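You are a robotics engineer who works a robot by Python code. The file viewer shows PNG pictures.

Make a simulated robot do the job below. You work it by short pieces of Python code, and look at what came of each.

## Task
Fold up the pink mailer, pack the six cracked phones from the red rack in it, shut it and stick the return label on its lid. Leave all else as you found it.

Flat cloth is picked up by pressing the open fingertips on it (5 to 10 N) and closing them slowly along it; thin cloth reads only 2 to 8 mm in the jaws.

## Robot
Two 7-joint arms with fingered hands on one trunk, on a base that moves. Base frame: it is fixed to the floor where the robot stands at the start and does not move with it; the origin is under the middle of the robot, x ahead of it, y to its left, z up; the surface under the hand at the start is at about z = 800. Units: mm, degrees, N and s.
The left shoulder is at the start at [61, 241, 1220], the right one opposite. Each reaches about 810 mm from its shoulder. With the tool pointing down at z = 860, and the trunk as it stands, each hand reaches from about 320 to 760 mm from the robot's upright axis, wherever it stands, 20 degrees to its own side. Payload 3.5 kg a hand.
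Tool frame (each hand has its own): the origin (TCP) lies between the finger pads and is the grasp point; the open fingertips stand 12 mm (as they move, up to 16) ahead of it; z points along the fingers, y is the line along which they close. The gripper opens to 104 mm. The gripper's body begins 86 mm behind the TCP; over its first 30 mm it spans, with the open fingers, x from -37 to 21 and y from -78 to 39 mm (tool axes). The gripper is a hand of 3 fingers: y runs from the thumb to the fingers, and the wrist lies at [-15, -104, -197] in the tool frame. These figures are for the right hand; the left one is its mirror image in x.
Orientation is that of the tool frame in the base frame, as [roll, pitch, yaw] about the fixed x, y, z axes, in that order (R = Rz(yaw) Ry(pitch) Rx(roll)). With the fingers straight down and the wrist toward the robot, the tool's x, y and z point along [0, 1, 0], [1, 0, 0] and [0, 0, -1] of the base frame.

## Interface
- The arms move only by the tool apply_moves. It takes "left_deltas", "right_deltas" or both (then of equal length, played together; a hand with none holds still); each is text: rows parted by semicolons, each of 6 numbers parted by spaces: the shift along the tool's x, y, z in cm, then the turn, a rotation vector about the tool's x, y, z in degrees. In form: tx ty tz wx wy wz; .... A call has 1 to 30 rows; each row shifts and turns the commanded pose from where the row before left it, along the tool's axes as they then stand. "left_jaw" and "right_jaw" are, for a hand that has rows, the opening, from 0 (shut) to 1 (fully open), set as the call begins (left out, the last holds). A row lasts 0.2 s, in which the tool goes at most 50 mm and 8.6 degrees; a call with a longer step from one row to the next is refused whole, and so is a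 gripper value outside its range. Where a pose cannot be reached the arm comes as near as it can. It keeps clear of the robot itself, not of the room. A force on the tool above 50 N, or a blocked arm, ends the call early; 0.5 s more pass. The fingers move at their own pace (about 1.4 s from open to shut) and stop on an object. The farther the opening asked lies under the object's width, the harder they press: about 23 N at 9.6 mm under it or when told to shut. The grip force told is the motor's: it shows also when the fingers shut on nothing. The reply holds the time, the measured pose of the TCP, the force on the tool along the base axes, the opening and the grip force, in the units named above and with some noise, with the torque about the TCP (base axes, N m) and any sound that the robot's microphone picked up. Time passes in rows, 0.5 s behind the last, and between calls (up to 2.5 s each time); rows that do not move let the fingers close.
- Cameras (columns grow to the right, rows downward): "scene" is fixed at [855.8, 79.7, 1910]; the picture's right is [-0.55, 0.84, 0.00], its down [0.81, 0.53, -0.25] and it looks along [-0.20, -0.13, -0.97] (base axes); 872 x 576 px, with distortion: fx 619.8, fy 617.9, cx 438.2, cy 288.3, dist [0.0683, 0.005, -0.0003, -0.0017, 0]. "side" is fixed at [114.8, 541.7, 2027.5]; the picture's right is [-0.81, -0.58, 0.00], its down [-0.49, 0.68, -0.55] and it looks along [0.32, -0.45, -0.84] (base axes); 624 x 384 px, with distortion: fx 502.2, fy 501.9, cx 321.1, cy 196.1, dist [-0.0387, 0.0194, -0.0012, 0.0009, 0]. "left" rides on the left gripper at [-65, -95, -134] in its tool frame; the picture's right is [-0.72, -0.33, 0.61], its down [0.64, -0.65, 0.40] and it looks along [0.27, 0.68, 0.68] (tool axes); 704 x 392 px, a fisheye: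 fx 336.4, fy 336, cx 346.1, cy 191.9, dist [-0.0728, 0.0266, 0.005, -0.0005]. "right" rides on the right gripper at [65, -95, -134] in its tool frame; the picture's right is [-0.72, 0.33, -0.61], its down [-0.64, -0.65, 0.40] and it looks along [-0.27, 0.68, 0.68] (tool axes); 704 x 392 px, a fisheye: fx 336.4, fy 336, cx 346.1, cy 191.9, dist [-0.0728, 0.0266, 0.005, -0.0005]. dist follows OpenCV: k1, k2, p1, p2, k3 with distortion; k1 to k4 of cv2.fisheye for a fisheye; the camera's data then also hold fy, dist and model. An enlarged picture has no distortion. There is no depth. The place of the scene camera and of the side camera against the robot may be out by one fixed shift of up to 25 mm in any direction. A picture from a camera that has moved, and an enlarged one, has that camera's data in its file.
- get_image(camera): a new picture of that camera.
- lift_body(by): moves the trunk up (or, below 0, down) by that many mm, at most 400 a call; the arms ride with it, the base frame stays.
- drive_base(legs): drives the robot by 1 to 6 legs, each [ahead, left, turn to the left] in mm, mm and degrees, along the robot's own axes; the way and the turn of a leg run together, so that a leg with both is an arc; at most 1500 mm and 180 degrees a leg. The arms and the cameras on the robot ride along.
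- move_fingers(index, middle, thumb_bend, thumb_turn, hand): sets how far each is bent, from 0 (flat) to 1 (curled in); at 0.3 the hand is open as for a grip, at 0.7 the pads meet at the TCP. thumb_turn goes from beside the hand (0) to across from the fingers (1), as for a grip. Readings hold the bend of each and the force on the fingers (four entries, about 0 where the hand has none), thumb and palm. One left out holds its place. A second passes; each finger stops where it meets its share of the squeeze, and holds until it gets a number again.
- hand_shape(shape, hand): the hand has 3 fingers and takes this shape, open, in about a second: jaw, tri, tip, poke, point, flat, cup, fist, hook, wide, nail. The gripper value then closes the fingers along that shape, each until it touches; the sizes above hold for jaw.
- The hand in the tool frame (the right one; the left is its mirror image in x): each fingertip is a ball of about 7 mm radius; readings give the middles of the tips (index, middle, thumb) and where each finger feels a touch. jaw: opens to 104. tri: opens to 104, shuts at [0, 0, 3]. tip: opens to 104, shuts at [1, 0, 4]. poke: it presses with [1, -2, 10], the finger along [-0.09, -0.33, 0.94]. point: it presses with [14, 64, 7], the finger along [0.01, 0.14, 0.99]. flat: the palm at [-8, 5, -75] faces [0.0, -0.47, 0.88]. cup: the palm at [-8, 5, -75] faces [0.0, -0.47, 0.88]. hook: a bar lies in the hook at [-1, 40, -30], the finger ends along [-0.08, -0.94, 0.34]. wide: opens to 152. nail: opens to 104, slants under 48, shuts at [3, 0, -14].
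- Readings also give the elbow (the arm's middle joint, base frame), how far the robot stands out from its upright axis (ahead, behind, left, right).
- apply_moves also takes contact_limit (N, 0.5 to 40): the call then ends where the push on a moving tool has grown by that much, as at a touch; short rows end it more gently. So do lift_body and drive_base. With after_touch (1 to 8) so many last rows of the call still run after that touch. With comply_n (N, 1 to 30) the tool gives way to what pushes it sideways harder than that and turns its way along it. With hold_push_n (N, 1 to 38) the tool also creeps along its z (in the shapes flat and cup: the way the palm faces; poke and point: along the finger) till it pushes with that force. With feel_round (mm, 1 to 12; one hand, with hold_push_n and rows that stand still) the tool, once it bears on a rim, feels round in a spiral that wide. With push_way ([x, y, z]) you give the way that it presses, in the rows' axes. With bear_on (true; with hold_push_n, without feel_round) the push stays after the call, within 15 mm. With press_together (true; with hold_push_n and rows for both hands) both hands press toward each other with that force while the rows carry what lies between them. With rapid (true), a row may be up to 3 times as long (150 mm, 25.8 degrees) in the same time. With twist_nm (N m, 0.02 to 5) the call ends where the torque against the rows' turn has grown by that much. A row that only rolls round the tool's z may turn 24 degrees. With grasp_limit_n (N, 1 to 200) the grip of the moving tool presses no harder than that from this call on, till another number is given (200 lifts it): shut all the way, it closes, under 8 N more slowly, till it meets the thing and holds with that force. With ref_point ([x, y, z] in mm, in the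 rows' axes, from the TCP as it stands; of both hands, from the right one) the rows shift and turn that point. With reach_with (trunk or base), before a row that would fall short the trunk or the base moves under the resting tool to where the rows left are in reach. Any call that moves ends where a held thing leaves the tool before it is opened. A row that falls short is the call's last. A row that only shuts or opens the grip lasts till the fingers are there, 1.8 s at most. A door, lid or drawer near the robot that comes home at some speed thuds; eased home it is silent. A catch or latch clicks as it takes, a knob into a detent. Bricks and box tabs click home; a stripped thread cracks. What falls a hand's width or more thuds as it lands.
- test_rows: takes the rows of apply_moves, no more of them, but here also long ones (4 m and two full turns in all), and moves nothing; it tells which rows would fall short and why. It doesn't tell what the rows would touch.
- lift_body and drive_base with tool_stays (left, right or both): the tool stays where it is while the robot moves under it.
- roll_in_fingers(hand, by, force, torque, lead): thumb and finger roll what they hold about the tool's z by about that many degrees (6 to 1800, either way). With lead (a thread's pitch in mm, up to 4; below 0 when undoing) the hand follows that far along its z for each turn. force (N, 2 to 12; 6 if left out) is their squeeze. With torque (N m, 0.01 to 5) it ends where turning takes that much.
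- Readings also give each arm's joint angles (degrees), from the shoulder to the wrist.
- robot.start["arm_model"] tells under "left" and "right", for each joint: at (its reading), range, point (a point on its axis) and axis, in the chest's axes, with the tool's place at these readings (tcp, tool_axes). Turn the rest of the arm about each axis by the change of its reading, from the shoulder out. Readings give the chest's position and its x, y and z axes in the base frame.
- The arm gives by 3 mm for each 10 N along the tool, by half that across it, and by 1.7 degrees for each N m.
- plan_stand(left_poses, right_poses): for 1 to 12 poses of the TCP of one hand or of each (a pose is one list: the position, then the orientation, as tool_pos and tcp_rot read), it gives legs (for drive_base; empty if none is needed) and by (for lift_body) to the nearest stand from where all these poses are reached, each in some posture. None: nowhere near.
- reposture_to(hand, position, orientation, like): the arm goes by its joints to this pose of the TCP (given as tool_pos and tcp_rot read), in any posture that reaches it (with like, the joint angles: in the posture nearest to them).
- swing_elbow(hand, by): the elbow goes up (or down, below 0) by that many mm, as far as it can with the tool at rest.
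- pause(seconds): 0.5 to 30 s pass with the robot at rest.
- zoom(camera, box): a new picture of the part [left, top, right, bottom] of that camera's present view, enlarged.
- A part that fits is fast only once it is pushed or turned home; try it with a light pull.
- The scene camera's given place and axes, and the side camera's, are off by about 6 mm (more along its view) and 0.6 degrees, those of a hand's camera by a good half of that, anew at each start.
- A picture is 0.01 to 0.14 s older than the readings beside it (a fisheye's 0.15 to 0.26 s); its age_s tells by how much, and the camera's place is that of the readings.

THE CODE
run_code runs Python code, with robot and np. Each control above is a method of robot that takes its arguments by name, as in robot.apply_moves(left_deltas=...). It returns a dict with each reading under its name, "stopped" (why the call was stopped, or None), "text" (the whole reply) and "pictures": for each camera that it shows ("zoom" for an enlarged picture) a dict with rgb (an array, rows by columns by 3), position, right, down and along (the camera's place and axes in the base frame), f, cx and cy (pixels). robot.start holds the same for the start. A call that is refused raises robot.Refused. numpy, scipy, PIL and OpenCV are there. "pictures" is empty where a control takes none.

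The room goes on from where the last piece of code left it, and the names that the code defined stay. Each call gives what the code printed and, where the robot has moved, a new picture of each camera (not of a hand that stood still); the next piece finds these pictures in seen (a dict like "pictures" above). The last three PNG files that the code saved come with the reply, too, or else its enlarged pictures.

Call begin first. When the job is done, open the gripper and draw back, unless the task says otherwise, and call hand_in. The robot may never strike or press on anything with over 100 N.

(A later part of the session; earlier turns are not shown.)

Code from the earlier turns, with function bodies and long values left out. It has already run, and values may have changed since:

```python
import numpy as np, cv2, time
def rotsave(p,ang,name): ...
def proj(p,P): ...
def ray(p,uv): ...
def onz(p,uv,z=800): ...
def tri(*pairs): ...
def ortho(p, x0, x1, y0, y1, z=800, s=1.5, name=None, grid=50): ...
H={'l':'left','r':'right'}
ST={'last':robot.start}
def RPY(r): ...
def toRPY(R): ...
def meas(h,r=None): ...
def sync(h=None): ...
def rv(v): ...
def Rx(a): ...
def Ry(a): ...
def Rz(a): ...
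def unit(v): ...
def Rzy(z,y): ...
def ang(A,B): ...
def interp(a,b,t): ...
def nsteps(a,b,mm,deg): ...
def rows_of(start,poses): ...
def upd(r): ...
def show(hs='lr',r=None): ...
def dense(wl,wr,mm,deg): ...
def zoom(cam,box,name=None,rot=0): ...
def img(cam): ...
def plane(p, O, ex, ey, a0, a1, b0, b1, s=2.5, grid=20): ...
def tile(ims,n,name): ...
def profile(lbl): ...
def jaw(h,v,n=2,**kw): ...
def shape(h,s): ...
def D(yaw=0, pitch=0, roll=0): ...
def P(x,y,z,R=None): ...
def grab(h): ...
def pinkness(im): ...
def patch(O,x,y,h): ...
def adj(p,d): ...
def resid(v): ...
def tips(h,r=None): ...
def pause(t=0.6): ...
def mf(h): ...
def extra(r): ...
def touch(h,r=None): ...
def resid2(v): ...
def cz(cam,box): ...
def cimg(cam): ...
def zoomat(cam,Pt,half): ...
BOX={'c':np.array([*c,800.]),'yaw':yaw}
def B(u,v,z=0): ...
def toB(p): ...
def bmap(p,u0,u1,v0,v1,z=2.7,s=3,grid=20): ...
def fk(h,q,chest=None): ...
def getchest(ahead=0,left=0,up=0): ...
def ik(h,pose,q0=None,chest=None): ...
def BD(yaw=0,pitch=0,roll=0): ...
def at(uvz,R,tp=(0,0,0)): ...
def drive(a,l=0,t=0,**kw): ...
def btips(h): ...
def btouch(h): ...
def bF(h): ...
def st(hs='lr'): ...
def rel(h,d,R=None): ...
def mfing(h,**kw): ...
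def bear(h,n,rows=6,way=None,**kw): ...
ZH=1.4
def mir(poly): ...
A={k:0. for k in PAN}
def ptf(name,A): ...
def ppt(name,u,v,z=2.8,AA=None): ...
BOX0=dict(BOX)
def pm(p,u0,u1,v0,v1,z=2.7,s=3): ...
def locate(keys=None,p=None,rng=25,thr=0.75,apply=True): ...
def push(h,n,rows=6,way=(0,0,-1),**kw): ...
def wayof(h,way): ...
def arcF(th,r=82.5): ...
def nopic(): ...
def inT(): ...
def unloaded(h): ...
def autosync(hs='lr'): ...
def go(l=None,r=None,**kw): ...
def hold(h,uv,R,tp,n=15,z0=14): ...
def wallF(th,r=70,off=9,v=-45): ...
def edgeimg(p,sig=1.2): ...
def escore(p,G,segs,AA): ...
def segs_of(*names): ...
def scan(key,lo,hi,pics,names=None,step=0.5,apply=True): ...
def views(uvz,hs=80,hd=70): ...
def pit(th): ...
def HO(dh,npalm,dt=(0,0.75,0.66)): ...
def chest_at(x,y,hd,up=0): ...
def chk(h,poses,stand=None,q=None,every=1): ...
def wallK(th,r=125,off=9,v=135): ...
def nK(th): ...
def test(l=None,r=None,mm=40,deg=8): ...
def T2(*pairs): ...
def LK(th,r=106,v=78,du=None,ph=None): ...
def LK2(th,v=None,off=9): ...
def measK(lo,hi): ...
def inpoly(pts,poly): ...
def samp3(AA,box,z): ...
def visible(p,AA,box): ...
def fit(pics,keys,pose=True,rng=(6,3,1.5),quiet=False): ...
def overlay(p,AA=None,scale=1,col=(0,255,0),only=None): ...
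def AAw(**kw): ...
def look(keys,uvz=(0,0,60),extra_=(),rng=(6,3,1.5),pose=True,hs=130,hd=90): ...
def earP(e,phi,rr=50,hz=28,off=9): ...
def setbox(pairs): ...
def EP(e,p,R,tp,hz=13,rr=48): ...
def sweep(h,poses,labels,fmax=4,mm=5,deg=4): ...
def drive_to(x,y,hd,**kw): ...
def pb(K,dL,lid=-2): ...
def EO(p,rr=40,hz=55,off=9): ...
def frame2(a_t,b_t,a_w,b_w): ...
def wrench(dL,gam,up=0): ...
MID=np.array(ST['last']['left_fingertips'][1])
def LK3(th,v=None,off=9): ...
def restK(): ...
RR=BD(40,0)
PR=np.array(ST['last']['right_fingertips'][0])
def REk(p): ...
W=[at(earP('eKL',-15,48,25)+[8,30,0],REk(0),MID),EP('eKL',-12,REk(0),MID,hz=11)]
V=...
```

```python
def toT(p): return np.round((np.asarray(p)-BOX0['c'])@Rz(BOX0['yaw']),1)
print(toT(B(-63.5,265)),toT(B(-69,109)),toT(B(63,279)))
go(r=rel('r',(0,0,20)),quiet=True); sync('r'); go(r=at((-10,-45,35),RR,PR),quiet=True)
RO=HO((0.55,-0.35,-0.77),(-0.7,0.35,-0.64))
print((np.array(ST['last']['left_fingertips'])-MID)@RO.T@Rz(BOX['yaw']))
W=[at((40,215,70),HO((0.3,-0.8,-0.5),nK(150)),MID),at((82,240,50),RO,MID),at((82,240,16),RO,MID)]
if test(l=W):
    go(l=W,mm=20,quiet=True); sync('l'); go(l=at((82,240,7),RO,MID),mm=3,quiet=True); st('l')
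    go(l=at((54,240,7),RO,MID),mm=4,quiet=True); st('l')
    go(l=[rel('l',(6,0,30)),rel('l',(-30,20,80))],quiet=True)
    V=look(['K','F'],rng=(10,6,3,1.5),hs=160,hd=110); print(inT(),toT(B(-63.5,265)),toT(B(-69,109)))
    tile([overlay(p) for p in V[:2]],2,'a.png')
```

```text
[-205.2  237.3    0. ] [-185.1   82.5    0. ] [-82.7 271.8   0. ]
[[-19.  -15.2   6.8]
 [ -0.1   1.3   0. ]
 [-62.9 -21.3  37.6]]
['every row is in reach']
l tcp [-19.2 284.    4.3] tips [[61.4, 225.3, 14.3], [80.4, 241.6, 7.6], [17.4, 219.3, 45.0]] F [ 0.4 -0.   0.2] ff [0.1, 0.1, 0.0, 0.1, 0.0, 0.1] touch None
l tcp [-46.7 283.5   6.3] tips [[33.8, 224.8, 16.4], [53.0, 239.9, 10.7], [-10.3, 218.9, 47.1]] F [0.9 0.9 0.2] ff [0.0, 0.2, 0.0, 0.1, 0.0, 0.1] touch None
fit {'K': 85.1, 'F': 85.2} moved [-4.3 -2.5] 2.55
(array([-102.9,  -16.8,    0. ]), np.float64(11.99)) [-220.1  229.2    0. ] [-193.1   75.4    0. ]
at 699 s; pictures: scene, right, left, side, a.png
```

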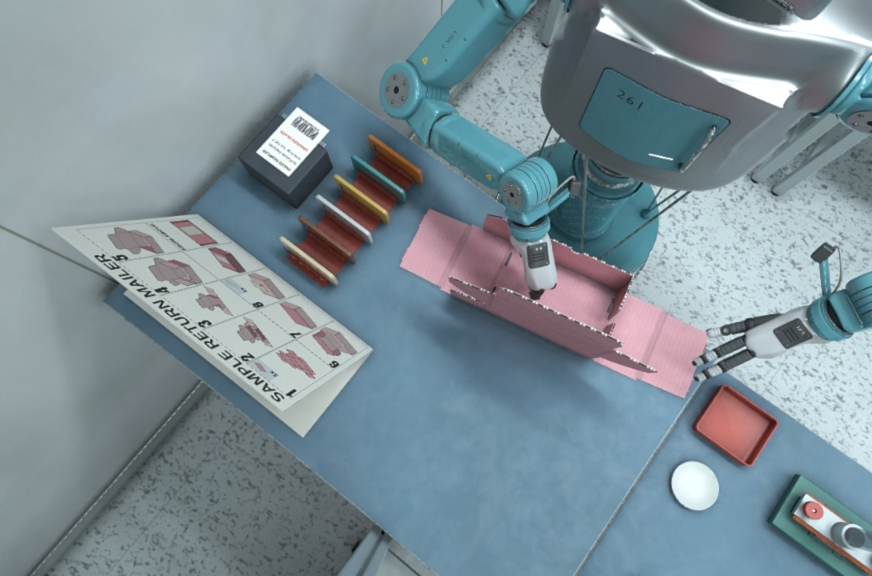

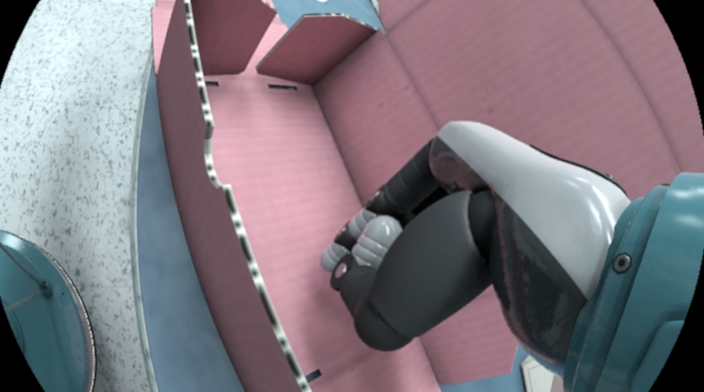

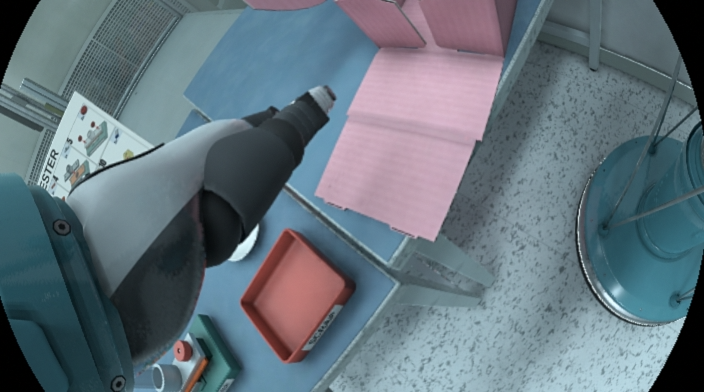

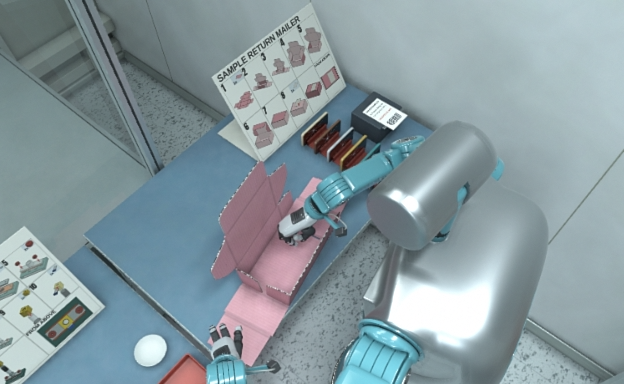

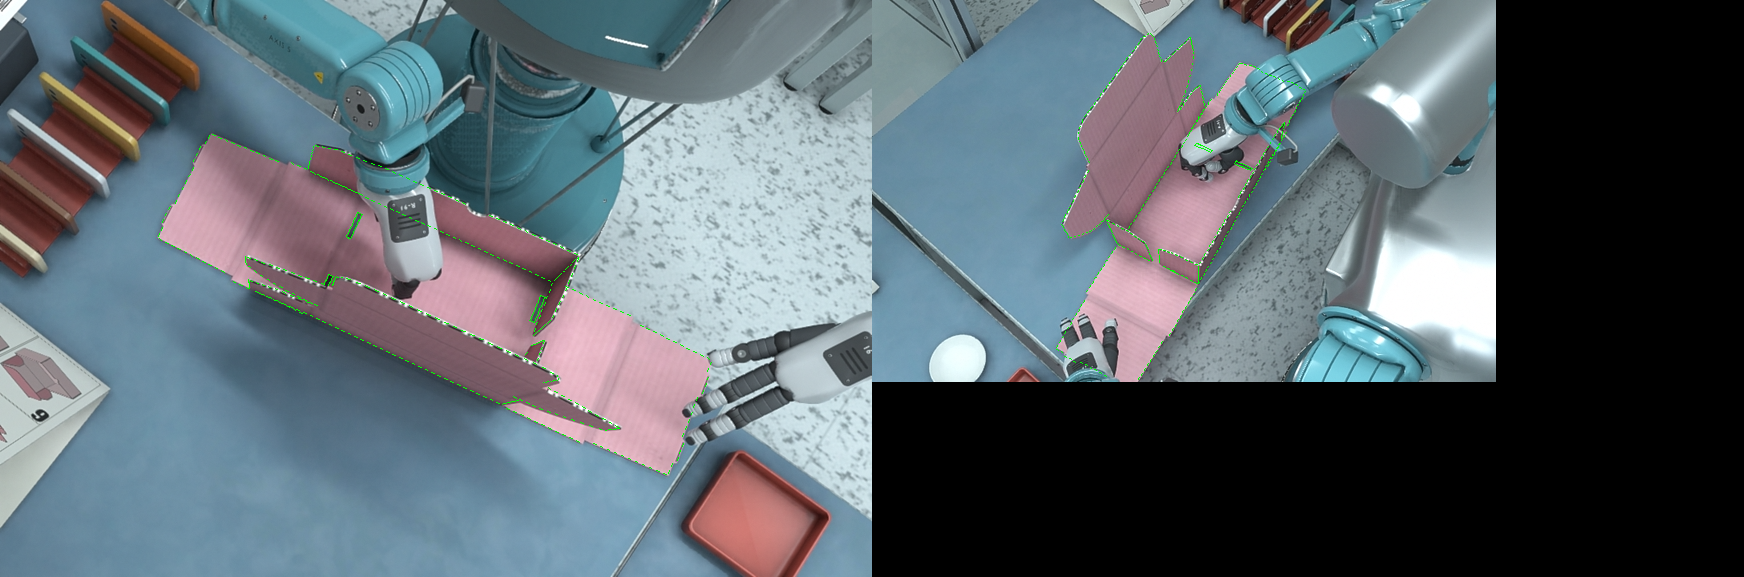

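```python
RR=BD(40,0); PR=np.array(ST['last']['right_fingertips'][0]); hold('r',(-5,-45),RR,PR,n=14)
V=look(['K'],rng=(3,1.5))
def nL(a): t=np.radians(a); return (0,-np.sin(t),np.cos(t))
def sideL(a,r=130,u=-50,off=9): t=np.radians(a); return np.array([u,109+r*np.cos(t)+off*np.sin(t),ZH+r*np.sin(t)-off*np.cos(t)])
def RA(a): return HO((0.8,-0.55,-0.15),nL(min(a,80)-15))
W=[at((-60,290,110),HO((0.7,-0.5,-0.45),nL(150)),MID),at((-100,270,70),HO((0.8,-0.55,-0.25),nL(80)),MID),at((-100,265,30),RA(0),MID),at((-95,262,-13),RA(0),MID)]
print((np.array(ST['last']['left_fingertips'])-MID)@RA(0).T@Rz(BOX['yaw']))
tgt=sideL(-1.5,140,-54); print(toT(B(*tgt)))
chk('l',W+[at(sideL(a),RA(a),MID) for a in (0,45,90)])
ok=test(l=W+[at(tgt,RA(0),MID)]+[at(sideL(a),RA(a),MID) for a in (20,45,70,90)]); nopic()
```

```text
[] None
fit {'K': 85.1} moved [0.1 0.4] 0.0
[[  4.4  24.9  -0.1]
 [ -0.9  -0.4   0.2]
 [-15.6  74.2   8.4]]
[-207.4  215.6  -11.3]
l [-165  297   83] err 0 0 q [  8 117 -70 142  79  29  14] elbow [-321  530  487] wrist [-261  434  231]
l [-188  239  125] err 0 0 q [ -3  97 -77 132  59  57  84] elbow [-323  552  381] wrist [-325  415  137]
l [-128  320  120] err 0 0 q [ -2  86 -77 121  63  74 164] elbow [-334  549  325] wrist [-325  416   79]
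l [-123  317   77] err 0 0 q [  0  78 -77 111  62  72 166] elbow [-339  540  285] wrist [-320  413   36]
l [-78 294  82] err 0 0 q [  5  76 -74 114  66  64 165] elbow [-331  536  274] wrist [-275  390   41]
l [-109  216  178] err 0 0 q [  5  87 -72 136  70  55 118] elbow [-326  549  329] wrist [-278  356  133]
l [-134   97  197] err 10 4 q [ 18  71 -82 144  86  42  61] elbow [-308  526  251] wrist [-271  268  148]
['left hand would fall short: row 8, 9 (row 8: joint 4 at its end (1 is at the shoulder); short by 17.0 mm and 5.0 degrees; the last pose is in reach with the trunk moved by 50.0 mm; with reach_with the robot looks for a place from which the rows are in reach)']
at 702 s; pictures: scene, right, side, n.png
```

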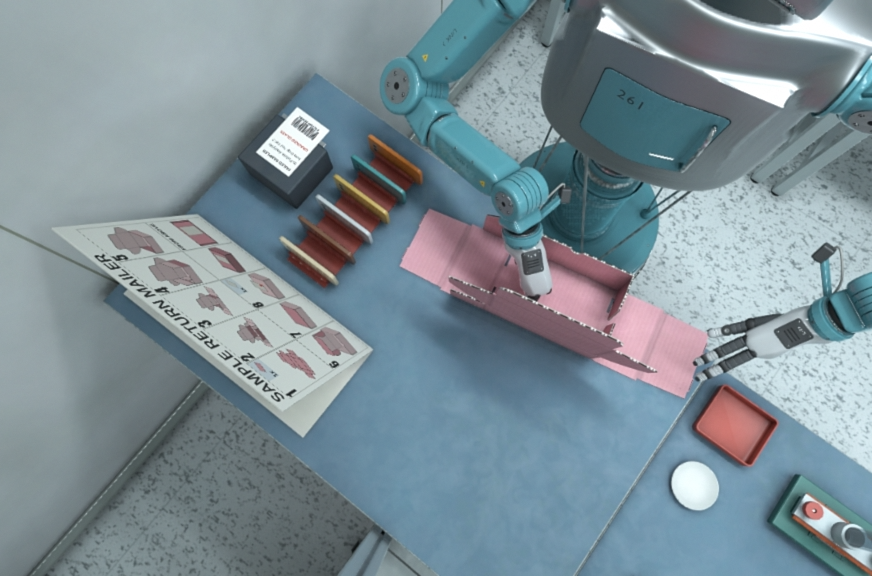

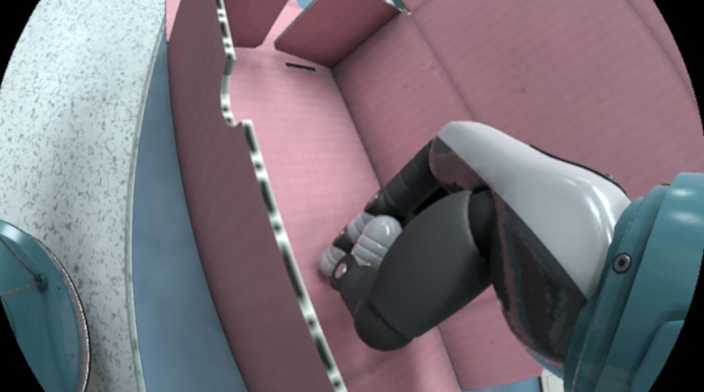

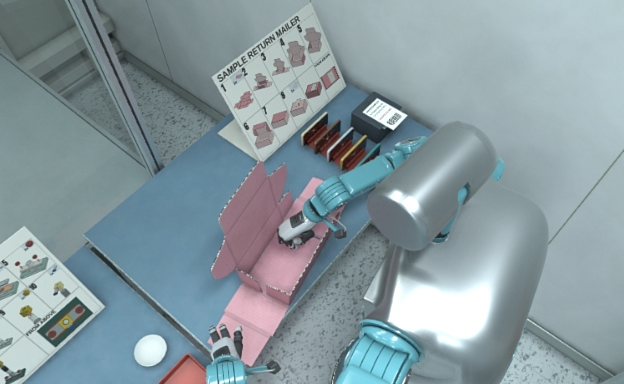

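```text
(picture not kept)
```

```python
def RA(a):
    k=np.interp(a,[15,60],[0,1]); return HO((0.8-0.42*k,-0.55-0.35*k,-0.15-0.1*k),nL(min(a,85)-15))
def SA(a): return at(sideL(a,np.interp(a,[0,30,70],[138,130,120]),np.interp(a,[5,40],[-54,-25])),RA(a),MID)
ok=test(l=W+[at(tgt,RA(0),MID)]+[SA(a) for a in (20,45,70,90)])
if ok:
    go(l=W,mm=20,deg=6,quiet=True); st('l')
    go(l=at(tgt,RA(0),MID),mm=6,quiet=True); st('l')
    ph=[3,8,16,28,42,56,70,82]
    sweep('l',[SA(a) for a in ph],ph,fmax=3,mm=8,deg=4)
    V=[zoomat('side',B(0,110,80),80),zoomat('scene',B(0,110,80),110),cimg('right')]; A.update(sL=3,iL=3); scan('oL',55,95,V,['oL']); fit(V,['oL','sL','iL','K','F'],rng=(6,3,1.5))
    tile([overlay(p) for p in V[:2]],2,'a.png')
```

```text
['every row is in reach']
l tcp [-126.   315.4   77.6] tips [[-94.1, 285.9, -12.6], [-99.5, 260.7, -12.4], [-114.1, 335.3, -3.8]] F [-0.7 -0.3  0.3] ff [0.0, 0.1, 0.0, 0.0, 0.1, 0.1] touch None
l tcp [-79.5 306.   77.2] tips [[-48.0, 276.1, -13.1], [-53.3, 250.8, -12.6], [-68.0, 325.5, -4.4]] F [-2.9  1.2  1.2] ff [0.0, 2.6, 0.0, 0.0, 0.0, 0.1] touch [None, array([-46.7, 249.2, -17.3]), None]
3 [-2.2  1.4 -1.5] [0.2, 2.6, 0.1, 0.1, 0.0, 0.1] [None, [-47.5, 247.5, -9.2], None]
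8 [-4.6  1.4 -1. ] [0.3, 0.0, 0.1, 0.0, 0.0, 0.1] None
ABORT
oL = 92.0 each [(94.5, 0.47), (92.0, 0.55), (90.0, 0.42)]
fit {'oL': 92.0, 'sL': 3.0, 'iL': 6.8, 'K': 84.8, 'F': 84.9} moved [-0.8 -0.6] 0.0
at 715 s; pictures: scene, right, left, side, a.png
```

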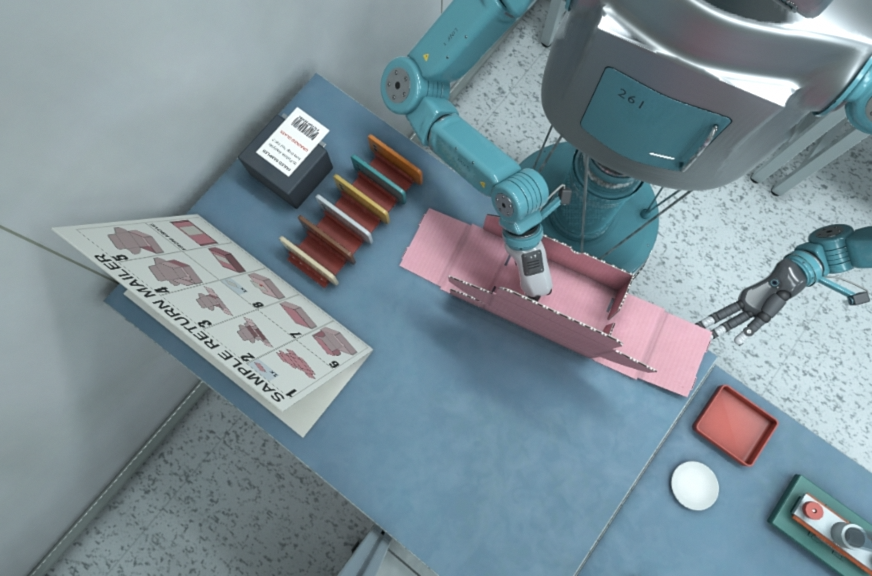

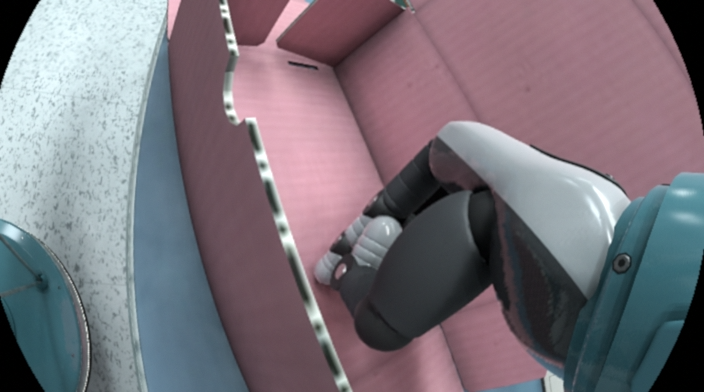

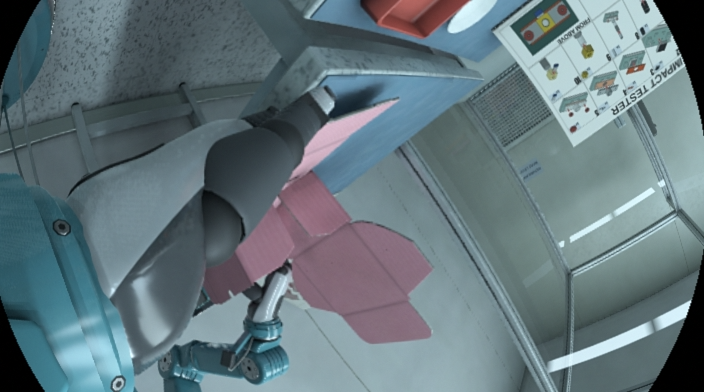

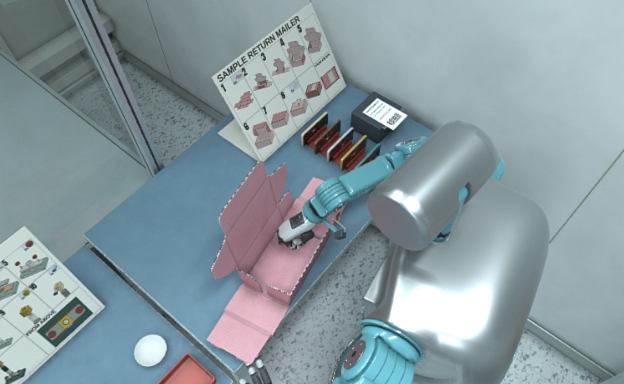

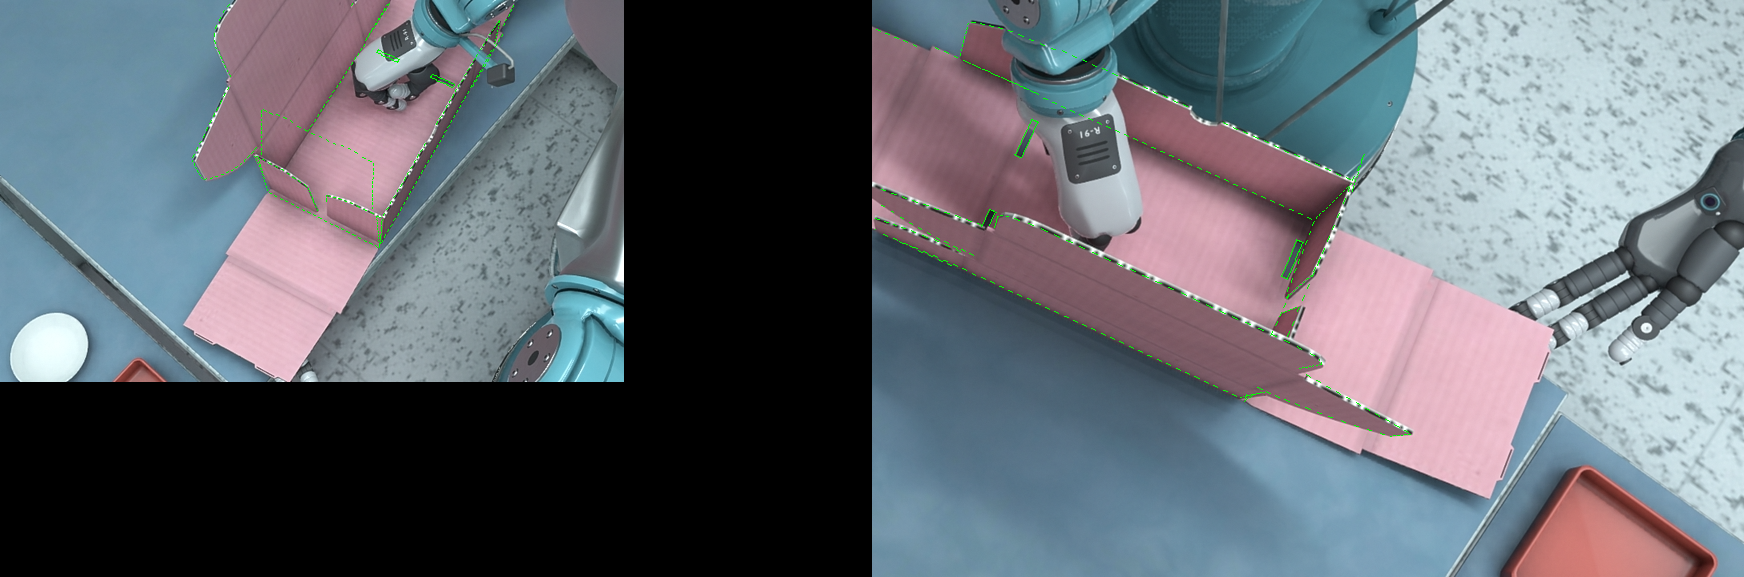

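```python
A.update(oL=8,sL=0,iL=0)
pause(1.0); st(); print(ST['last']['left_torque']); show('l')
```

```text
l tcp [-81.8 293.1 103.8] tips [[-44.8, 271.5, 13.0], [-48.9, 246.6, 13.8], [-64.3, 320.1, 25.5]] F [-0.2  0.4 -0.5] ff [0.0, 0.4, 0.0, 0.0, 0.1, 0.1] touch [None, array([-47.7, 245.1,  20. ]), None]
r tcp [ -0.8 -45.7  10.1] tips [[-9.4, -47.5, 10.7], [2.6, -55.3, 56.3], [-7.5, -42.7, 51.0]] F [ 2.2 -0.6 15.2] ff [15.1, 0.0, 0.0, 0.1, 0.0, 0.0] touch [array([-11.6, -44.3,   3.2]), None, None]
[0.02, 0.02, -0.01]
l p [390.6 398.5 903.8] rpy [ -50.2   -6.2 -114.9] F [ 0.6  0.1 -0.3] w 0.0 gf 0.2 dcmd [ 1.7  1.8 -0.4] 0.6 ff [0.0, 0.4, 0.0, 0.0, 0.1, 0.1] q [  37   80 -109  117   70   70  156]
at 716 s; pictures: scene, side
```

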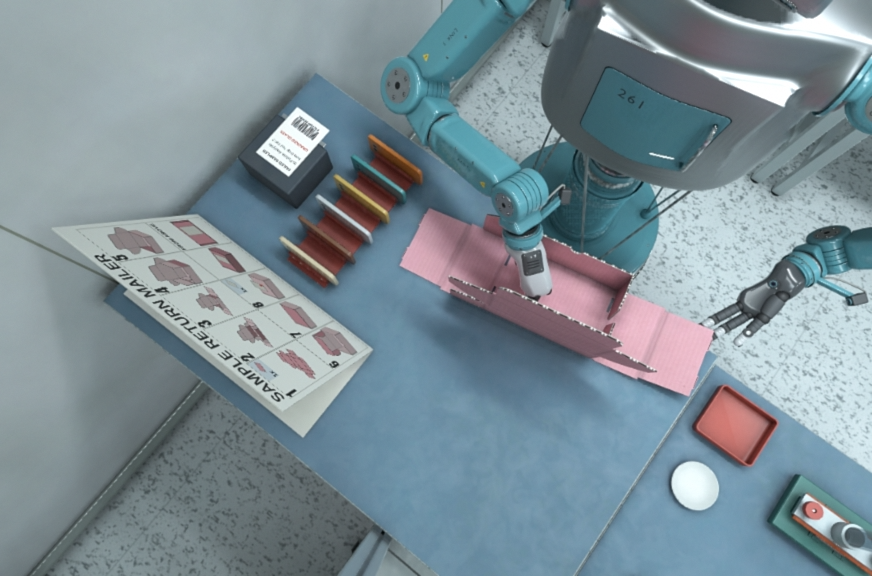

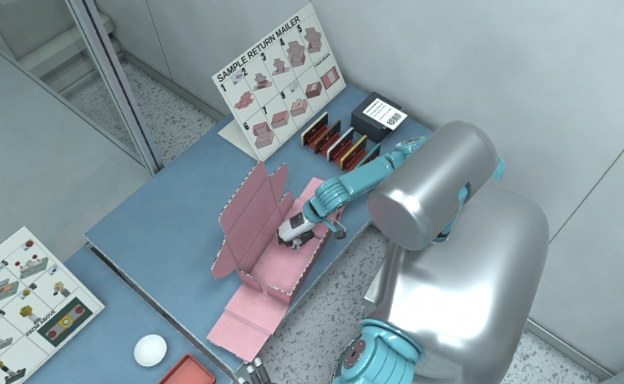

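```python
def sweep(h,poses,labels,fmax=4,mm=5,deg=4,**kw):
    for ps,lb in zip(poses,labels):
        r=go(**{h:ps},mm=mm,deg=deg,quiet=True,**kw); stp=r['stopped']
        if np.linalg.norm(bF(h))-1>fmax: pause(0.6)
        ff=ST['last'][H[h]+'_finger forces']; t=btouch(h)
        print(lb,bF(h),ff,None if t is None else [None if x is None else x.tolist() for x in t])
        if stp or max(np.linalg.norm(bF(h))-1,max(ff))>fmax: print('ABORT'); return False
    return True
ph=[16,28,42,56,70,82]
ok=sweep('l',[SA(a) for a in ph],ph,fmax=3,mm=8,deg=4)
V=[zoomat('side',B(0,110,80),80),zoomat('scene',B(0,110,80),110),cimg('right')]; A.update(sL=5,iL=5); scan('oL',55,88,V,['oL','iL']); fit(V,['oL','sL','iL','K','F'],rng=(6,3,1.5))
tile([overlay(p) for p in V[:2]],2,'a.png')
```

```text
16 [-0.9  0.6 -1.7] [0.0, 0.7, 0.1, 0.1, 0.1, 0.0] [None, [-60.5, 249.7, 40.3], None]
28 [-0.3  0.9 -0.5] [0.0, 0.7, 0.1, 0.1, 0.0, 0.0] [None, [-32.9, 226.2, 63.8], None]
42 [-0.4  0.4 -1.1] [0.0, 1.0, 0.0, 0.0, 0.1, 0.1] [None, [-25.3, 203.1, 85.1], None]
56 [ 0.6  0.6 -0.4] [0.0, 0.8, 0.0, 0.1, 0.0, 0.1] [None, [-19.4, 174.4, 104.4], None]
70 [ 0.3  1.5 -0.3] [0.1, 0.7, 0.0, 0.0, 0.1, 0.0] [None, [-22.1, 149.8, 116.1], None]
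82 [ 0.5  1.  -0.8] [0.0, 0.8, 0.0, 0.1, 0.1, 0.0] [None, [-24.7, 128.9, 119.7], None]
oL = 78.0 each [(78.0, 0.64), (78.0, 0.63), (87.5, 0.14)]
fit {'oL': 78.0, 'sL': 5.0, 'iL': 4.2, 'K': 84.8, 'F': 84.9} moved [-0.5 -0.7] 0.0
at 728 s; pictures: scene, left, side, a.png
```

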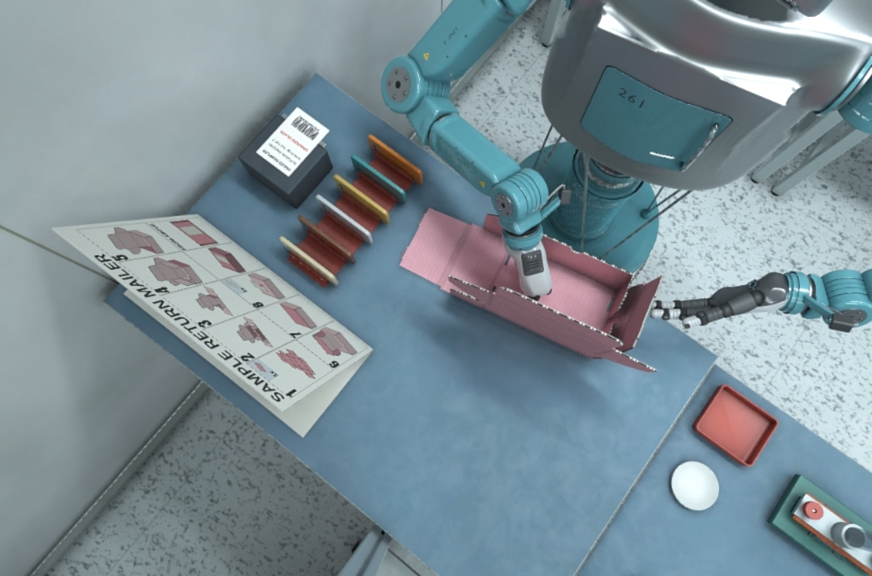

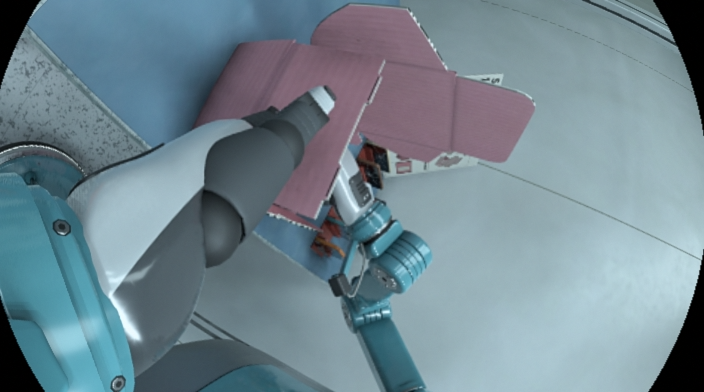

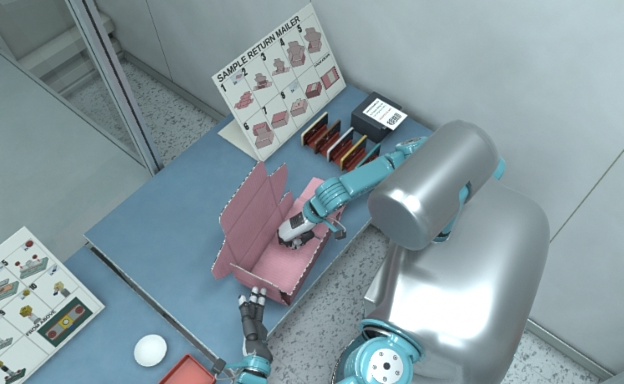

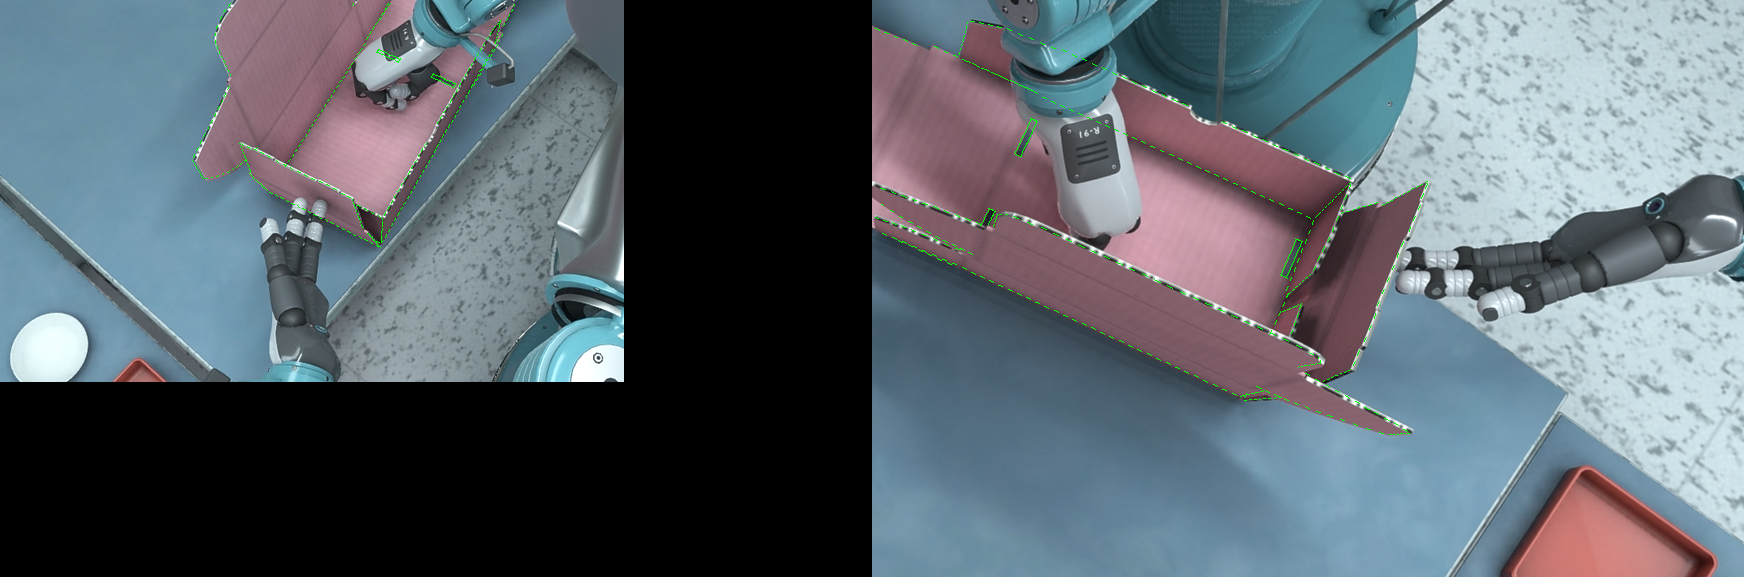

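```python
def inner(side,beta,d=52,u=-10,off=9,al=90):
    sg=1 if side=='L' else -1
    return ppt('i'+side,u,sg*(199.5+d),z=1.4-off,AA=AAw(**{'o'+side:al,'s'+side:beta/2,'i'+side:beta/2}))
def SB(b): return at(inner('L',b,d=np.interp(b,[0,40],[38,54]),u=np.interp(b,[0,40],[-22,-8])),HO((0.3,-0.9,np.interp(b,[0,90],[-0.25,-0.42])),nK(np.interp(b,[0,60],[72,95]))),MID)
ph=[10,25,40,55,70,85,97]
if test(l=[SB(b) for b in ph]):
    ok=sweep('l',[SB(b) for b in ph],ph,fmax=4,mm=6,deg=4)
    V=[zoomat('side',B(0,70,70),70),zoomat('scene',B(0,70,70),90),cimg('right')]; A.update(oL=90,sL=48,iL=48); fit(V,['oL','sL','iL','K','F'],rng=(10,6,3,1.5))
    tile([overlay(p) for p in V[:2]],2,'a.png')
```

```text
['every row is in reach']
10 [ 1.2  0.8 -0.2] [0.0, 0.6, 0.0, 0.0, 0.0, 0.0] [None, [-19.4, 104.3, 135.6], None]
25 [-1.1  1.3  0.1] [0.0, 0.9, 0.0, 0.0, 0.1, 0.0] [None, [-13.7, 89.5, 139.0], None]
40 [-0.7  2.7  0.2] [0.0, 1.4, 0.1, 0.1, 0.0, 0.0] [None, [-6.9, 72.5, 137.9], None]
55 [-0.1  1.   0.8] [0.0, 1.7, 0.0, 0.0, 0.0, 0.0] [None, [-2.3, 62.6, 127.4], None]
70 [0.5 0.9 1.3] [0.0, 1.9, 0.1, 0.0, 0.0, 0.0] [None, [-4.9, 53.7, 115.0], None]
85 [-1.   0.9  1. ] [0.1, 1.5, 0.0, 0.0, 0.0, 0.0] [None, [-4.5, 47.3, 100.0], None]
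97 [-1.9  0.3  2.9] [0.0, 1.7, 0.1, 0.0, 0.0, 0.0] [None, [-7.1, 47.2, 87.6], None]
fit {'oL': 91.5, 'sL': 48.8, 'iL': 41.4, 'K': 84.8, 'F': 85.2} moved [0.1 0.4] 0.0
at 739 s; pictures: scene, left, side, a.png
```

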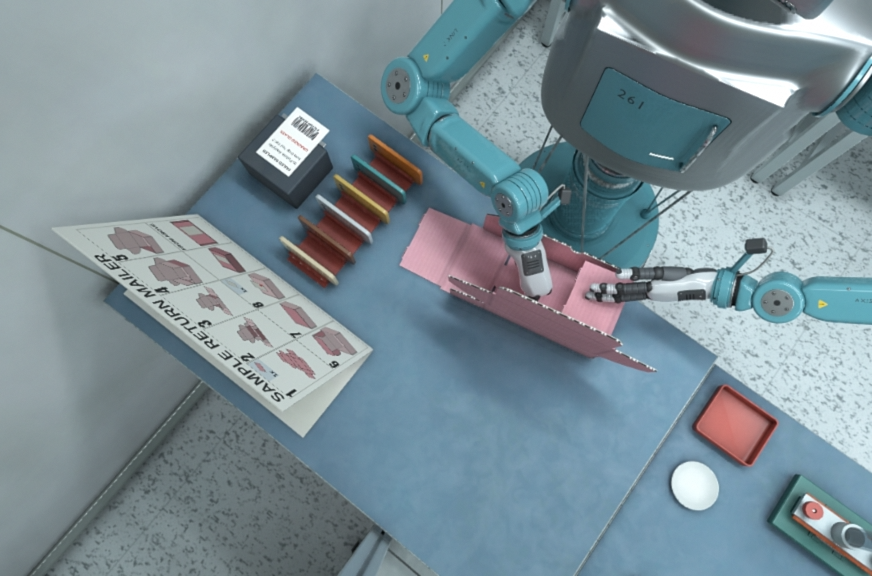

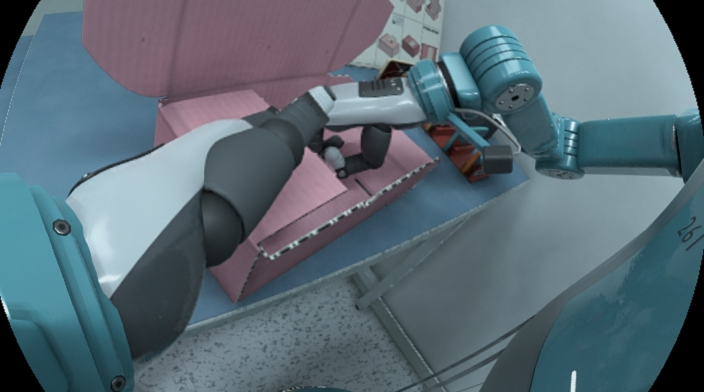

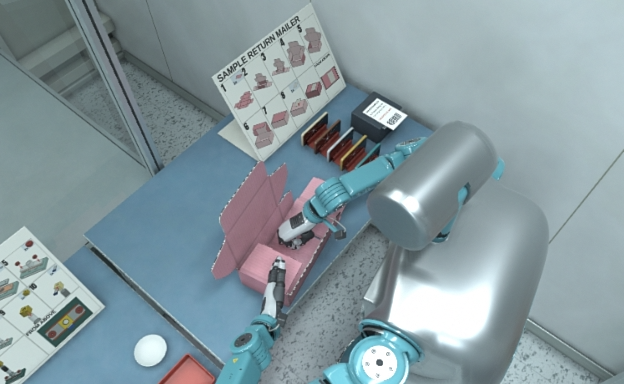

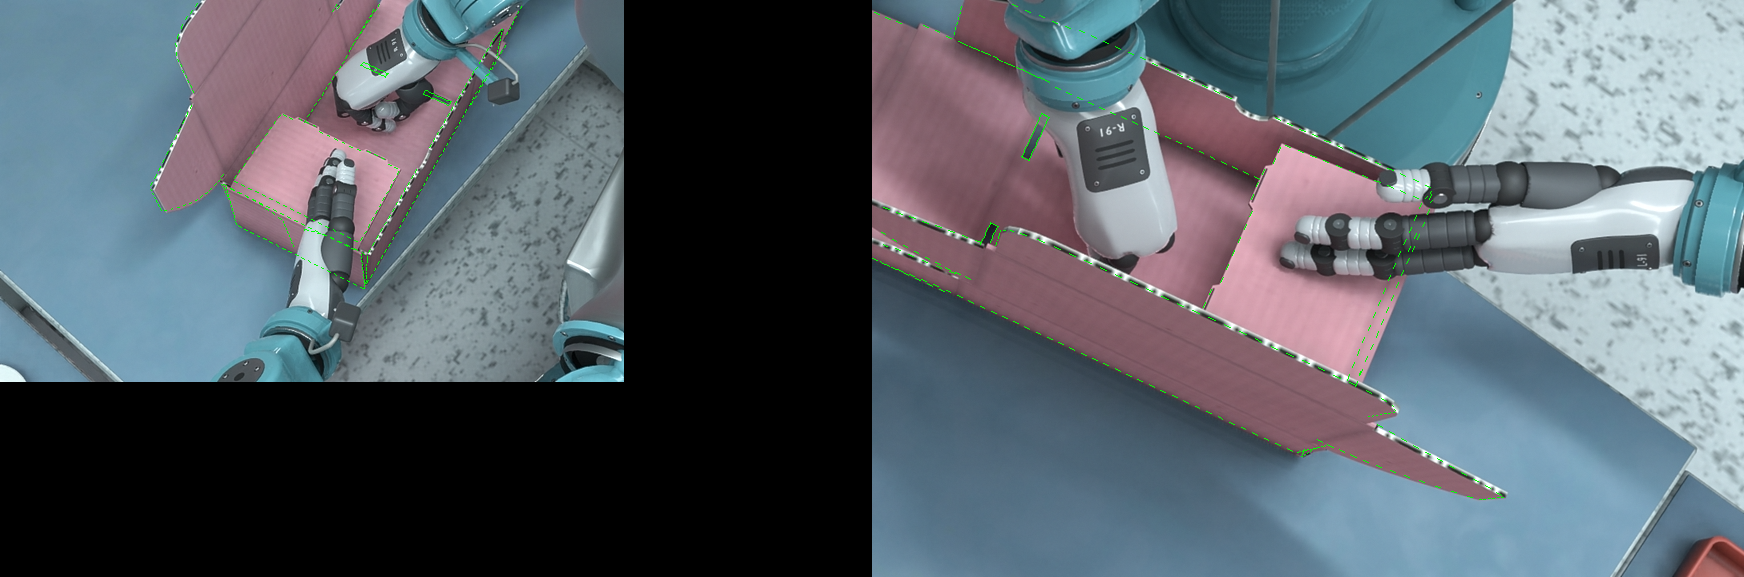

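```python
Rq=SB(20)[1]
go(l=[SB(75),SB(50),SB(20),at(sideL(82,132,-15),Rq,MID),at(sideL(66,135,-15),Rq,MID),at((-15,225,130),Rq,MID)],mm=8,quiet=True); print(ST['last']['left_finger forces'])
V=[zoomat('side',B(0,110,80),80),zoomat('scene',B(0,110,80),110),cimg('right')]; A.update(sL=22,iL=22); scan('oL',40,80,V[:2],['oL']); scan('iL',0,50,V[:2]); fit(V,['oL','sL','iL','K','F'],rng=(6,3,1.5))
tile([overlay(p) for p in V[:2]],2,'a.png')
print(ppt('iL',0,199.5,1.4),ppt('iL',0,279,1.4))
```

```text
[0.1, 0.0, 0.1, 0.1, 0.1, 0.0]
oL = 68.0 each [(67.5, 0.57), (65.5, 0.5)]
iL = 27.0 each [(29.5, 0.66), (27.0, 0.47)]
fit {'oL': 68.0, 'sL': 22.0, 'iL': 27.0, 'K': 84.8, 'F': 84.9} moved [-0.1 -0.4] -0.15
[  0.  139.9  85.9] [  0.  103.8 156.7]
at 745 s; pictures: scene, left, side, a.png
```

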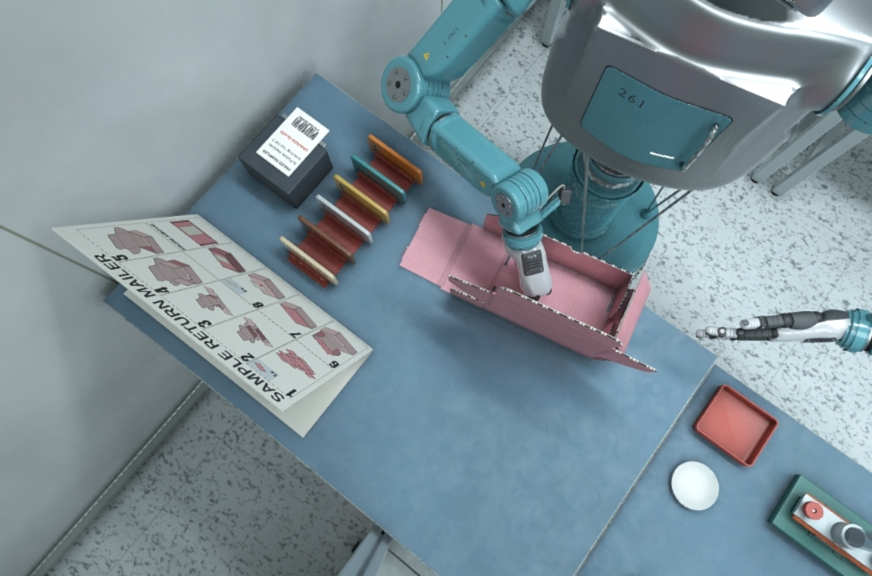

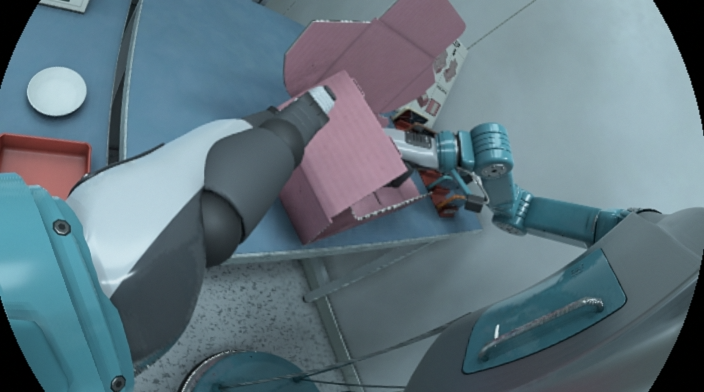

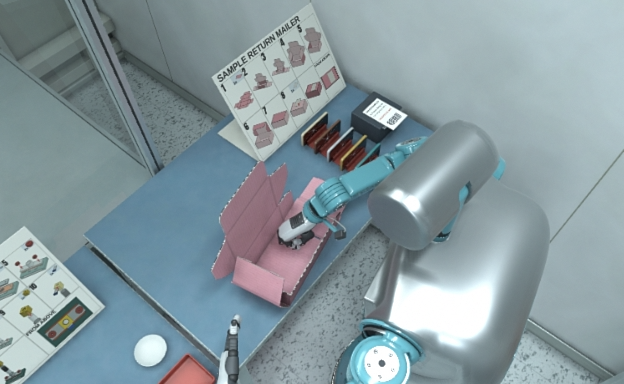

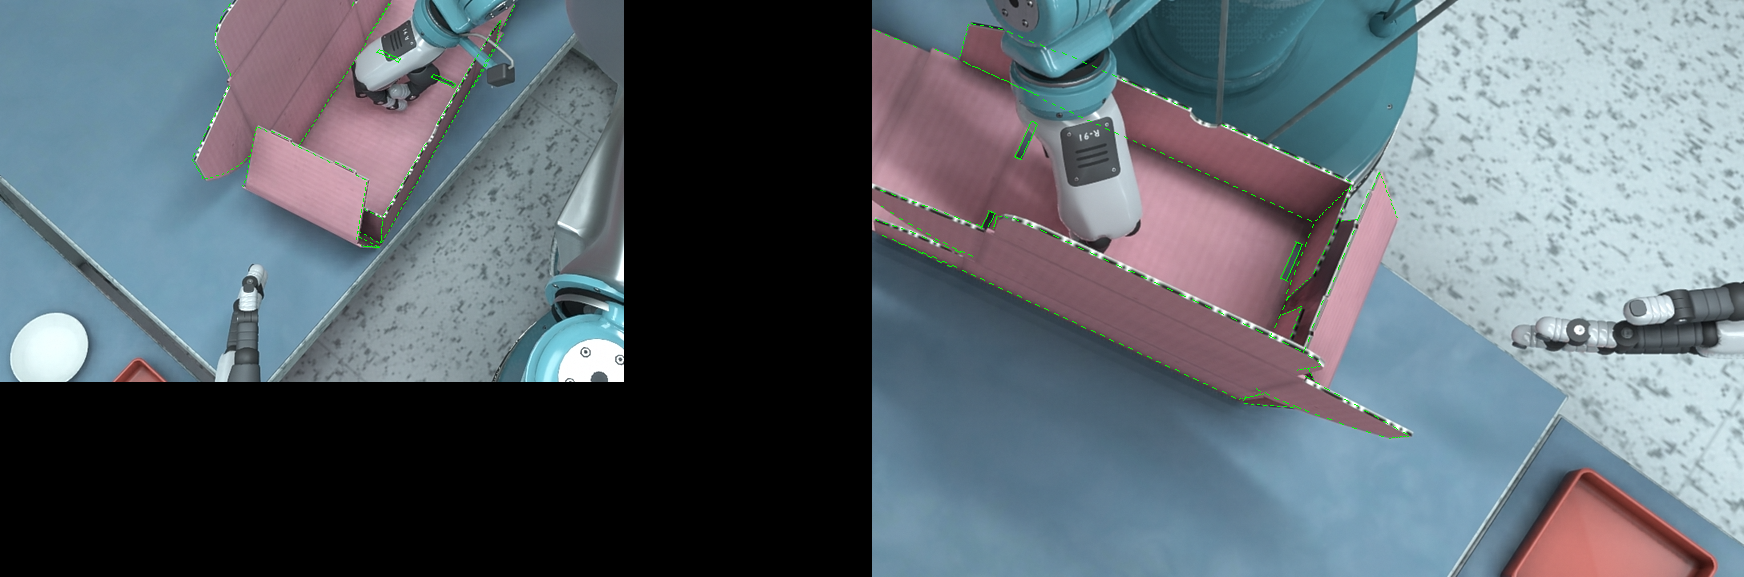

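```python
def roll_pose(side,beta,u=-4,dv=0,squeeze=0):
    sg=1 if side=='L' else -1
    d=np.interp(beta,[50,120,180],[52,52,58]); f=inner(side,beta,d=d,u=u,off=8.8)
    t=np.array([u,sg*119.0,np.interp(beta,[50,90,120,150,180],[70,62,55,43,28])])
    w=f-t; g=np.linalg.norm(w); pitch=np.degrees(np.arctan2(w[2],abs(w[1])))
    R=BD(-90*sg,pitch); c=(f+t)/2+[0,sg*dv,0]
    return at(c,R,(0,0,3.6)),max(0,(g-14-squeeze)/104),pitch
for b in (50,70,90,120,150,170,180): ps,o,pt=roll_pose('L',b); print(b,toB(ps[0]),round(o,2),round(pt))
ps0,o0,_=roll_pose('L',52,dv=85)
ok=test(l=[at((-15,240,140),Rq,MID),ps0]+[roll_pose('L',b)[0] for b in (52,90,120,150,180)])
if ok:
    go(l=at((-15,240,140),Rq,MID),quiet=True); shape('l','jaw'); jaw('l',o0,n=2)
    go(l=ps0,mm=20,quiet=True); print(ST['last']['left_fingertips']); st('l')
    sweep('l',[roll_pose('L',52,dv=d)[0] for d in (40,15,0)],(40,15,0),fmax=4,mm=8)
    for b in (70,90):
        ps,o,_=roll_pose('L',b); sweep('l',[ps],[b],fmax=5,mm=5,deg=4)
    st()
```

```text
50 [ -4.   98.1 102.9] 0.61 52
70 [-4.  91.1 94. ] 0.62 40
90 [-4.  86.9 83.3] 0.6 28
120 [-4.  86.6 65.8] 0.52 12
150 [-4.  92.6 46.5] 0.37 0
170 [ -4.  100.4  35.1] 0.22 -5
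180 [ -4.  105.3  30.5] 0.12 -4
['every row is in reach']
[[-6.6, 39.2, 3.6], [10.8, 39.2, 4.4], [-0.1, -39.8, 2.5]]
l tcp [ -2.3 183.7 102.3] tips [[-8.7, 156.1, 130.5], [8.7, 155.5, 129.9], [-2.6, 206.8, 69.8]] F [-0.6 -0.4 -0.2] ff [0.1, 0.0, 0.0, 0.0, 0.1, 0.0] touch None
40 [-0.9  1.   0.1] [0.1, 0.2, 0.0, 0.0, 0.0, 0.0] None
15 [0.1 0.5 0.1] [0.1, 0.2, 0.0, 0.0, 0.1, 0.0] None
0 [0.1 0.5 1.6] [0.0, 0.4, 0.1, 0.0, 0.0, 0.0] [None, [7.4, 64.3, 125.4], None]
70 [-0.6 -1.1  1.3] [0.0, 0.6, 0.0, 0.1, 0.1, 0.0] [None, [3.9, 54.1, 110.4], None]
90 [0.2 0.1 2. ] [0.0, 1.3, 0.0, 0.0, 0.0, 0.0] [None, [7.6, 45.9, 91.8], None]
l tcp [-4.6 85.  83.8] tips [[-11.1, 48.8, 99.3], [6.4, 49.1, 98.8], [-4.8, 118.8, 62.7]] F [0.2 0.1 2. ] ff [0.0, 1.3, 0.0, 0.0, 0.0, 0.0] touch [None, array([ 7.6, 45.9, 91.8]), None]
r tcp [ -0.7 -46.    8.7] tips [[-12.0, -49.7, 10.4], [2.9, -55.7, 54.9], [-6.9, -44.2, 49.8]] F [ 1.4  0.  14.2] ff [14.8, 0.0, 0.0, 0.1, 0.0, 0.0] touch [array([-12.3, -46.7,   1.6]), None, None]
at 759 s; pictures: scene, left, side
```

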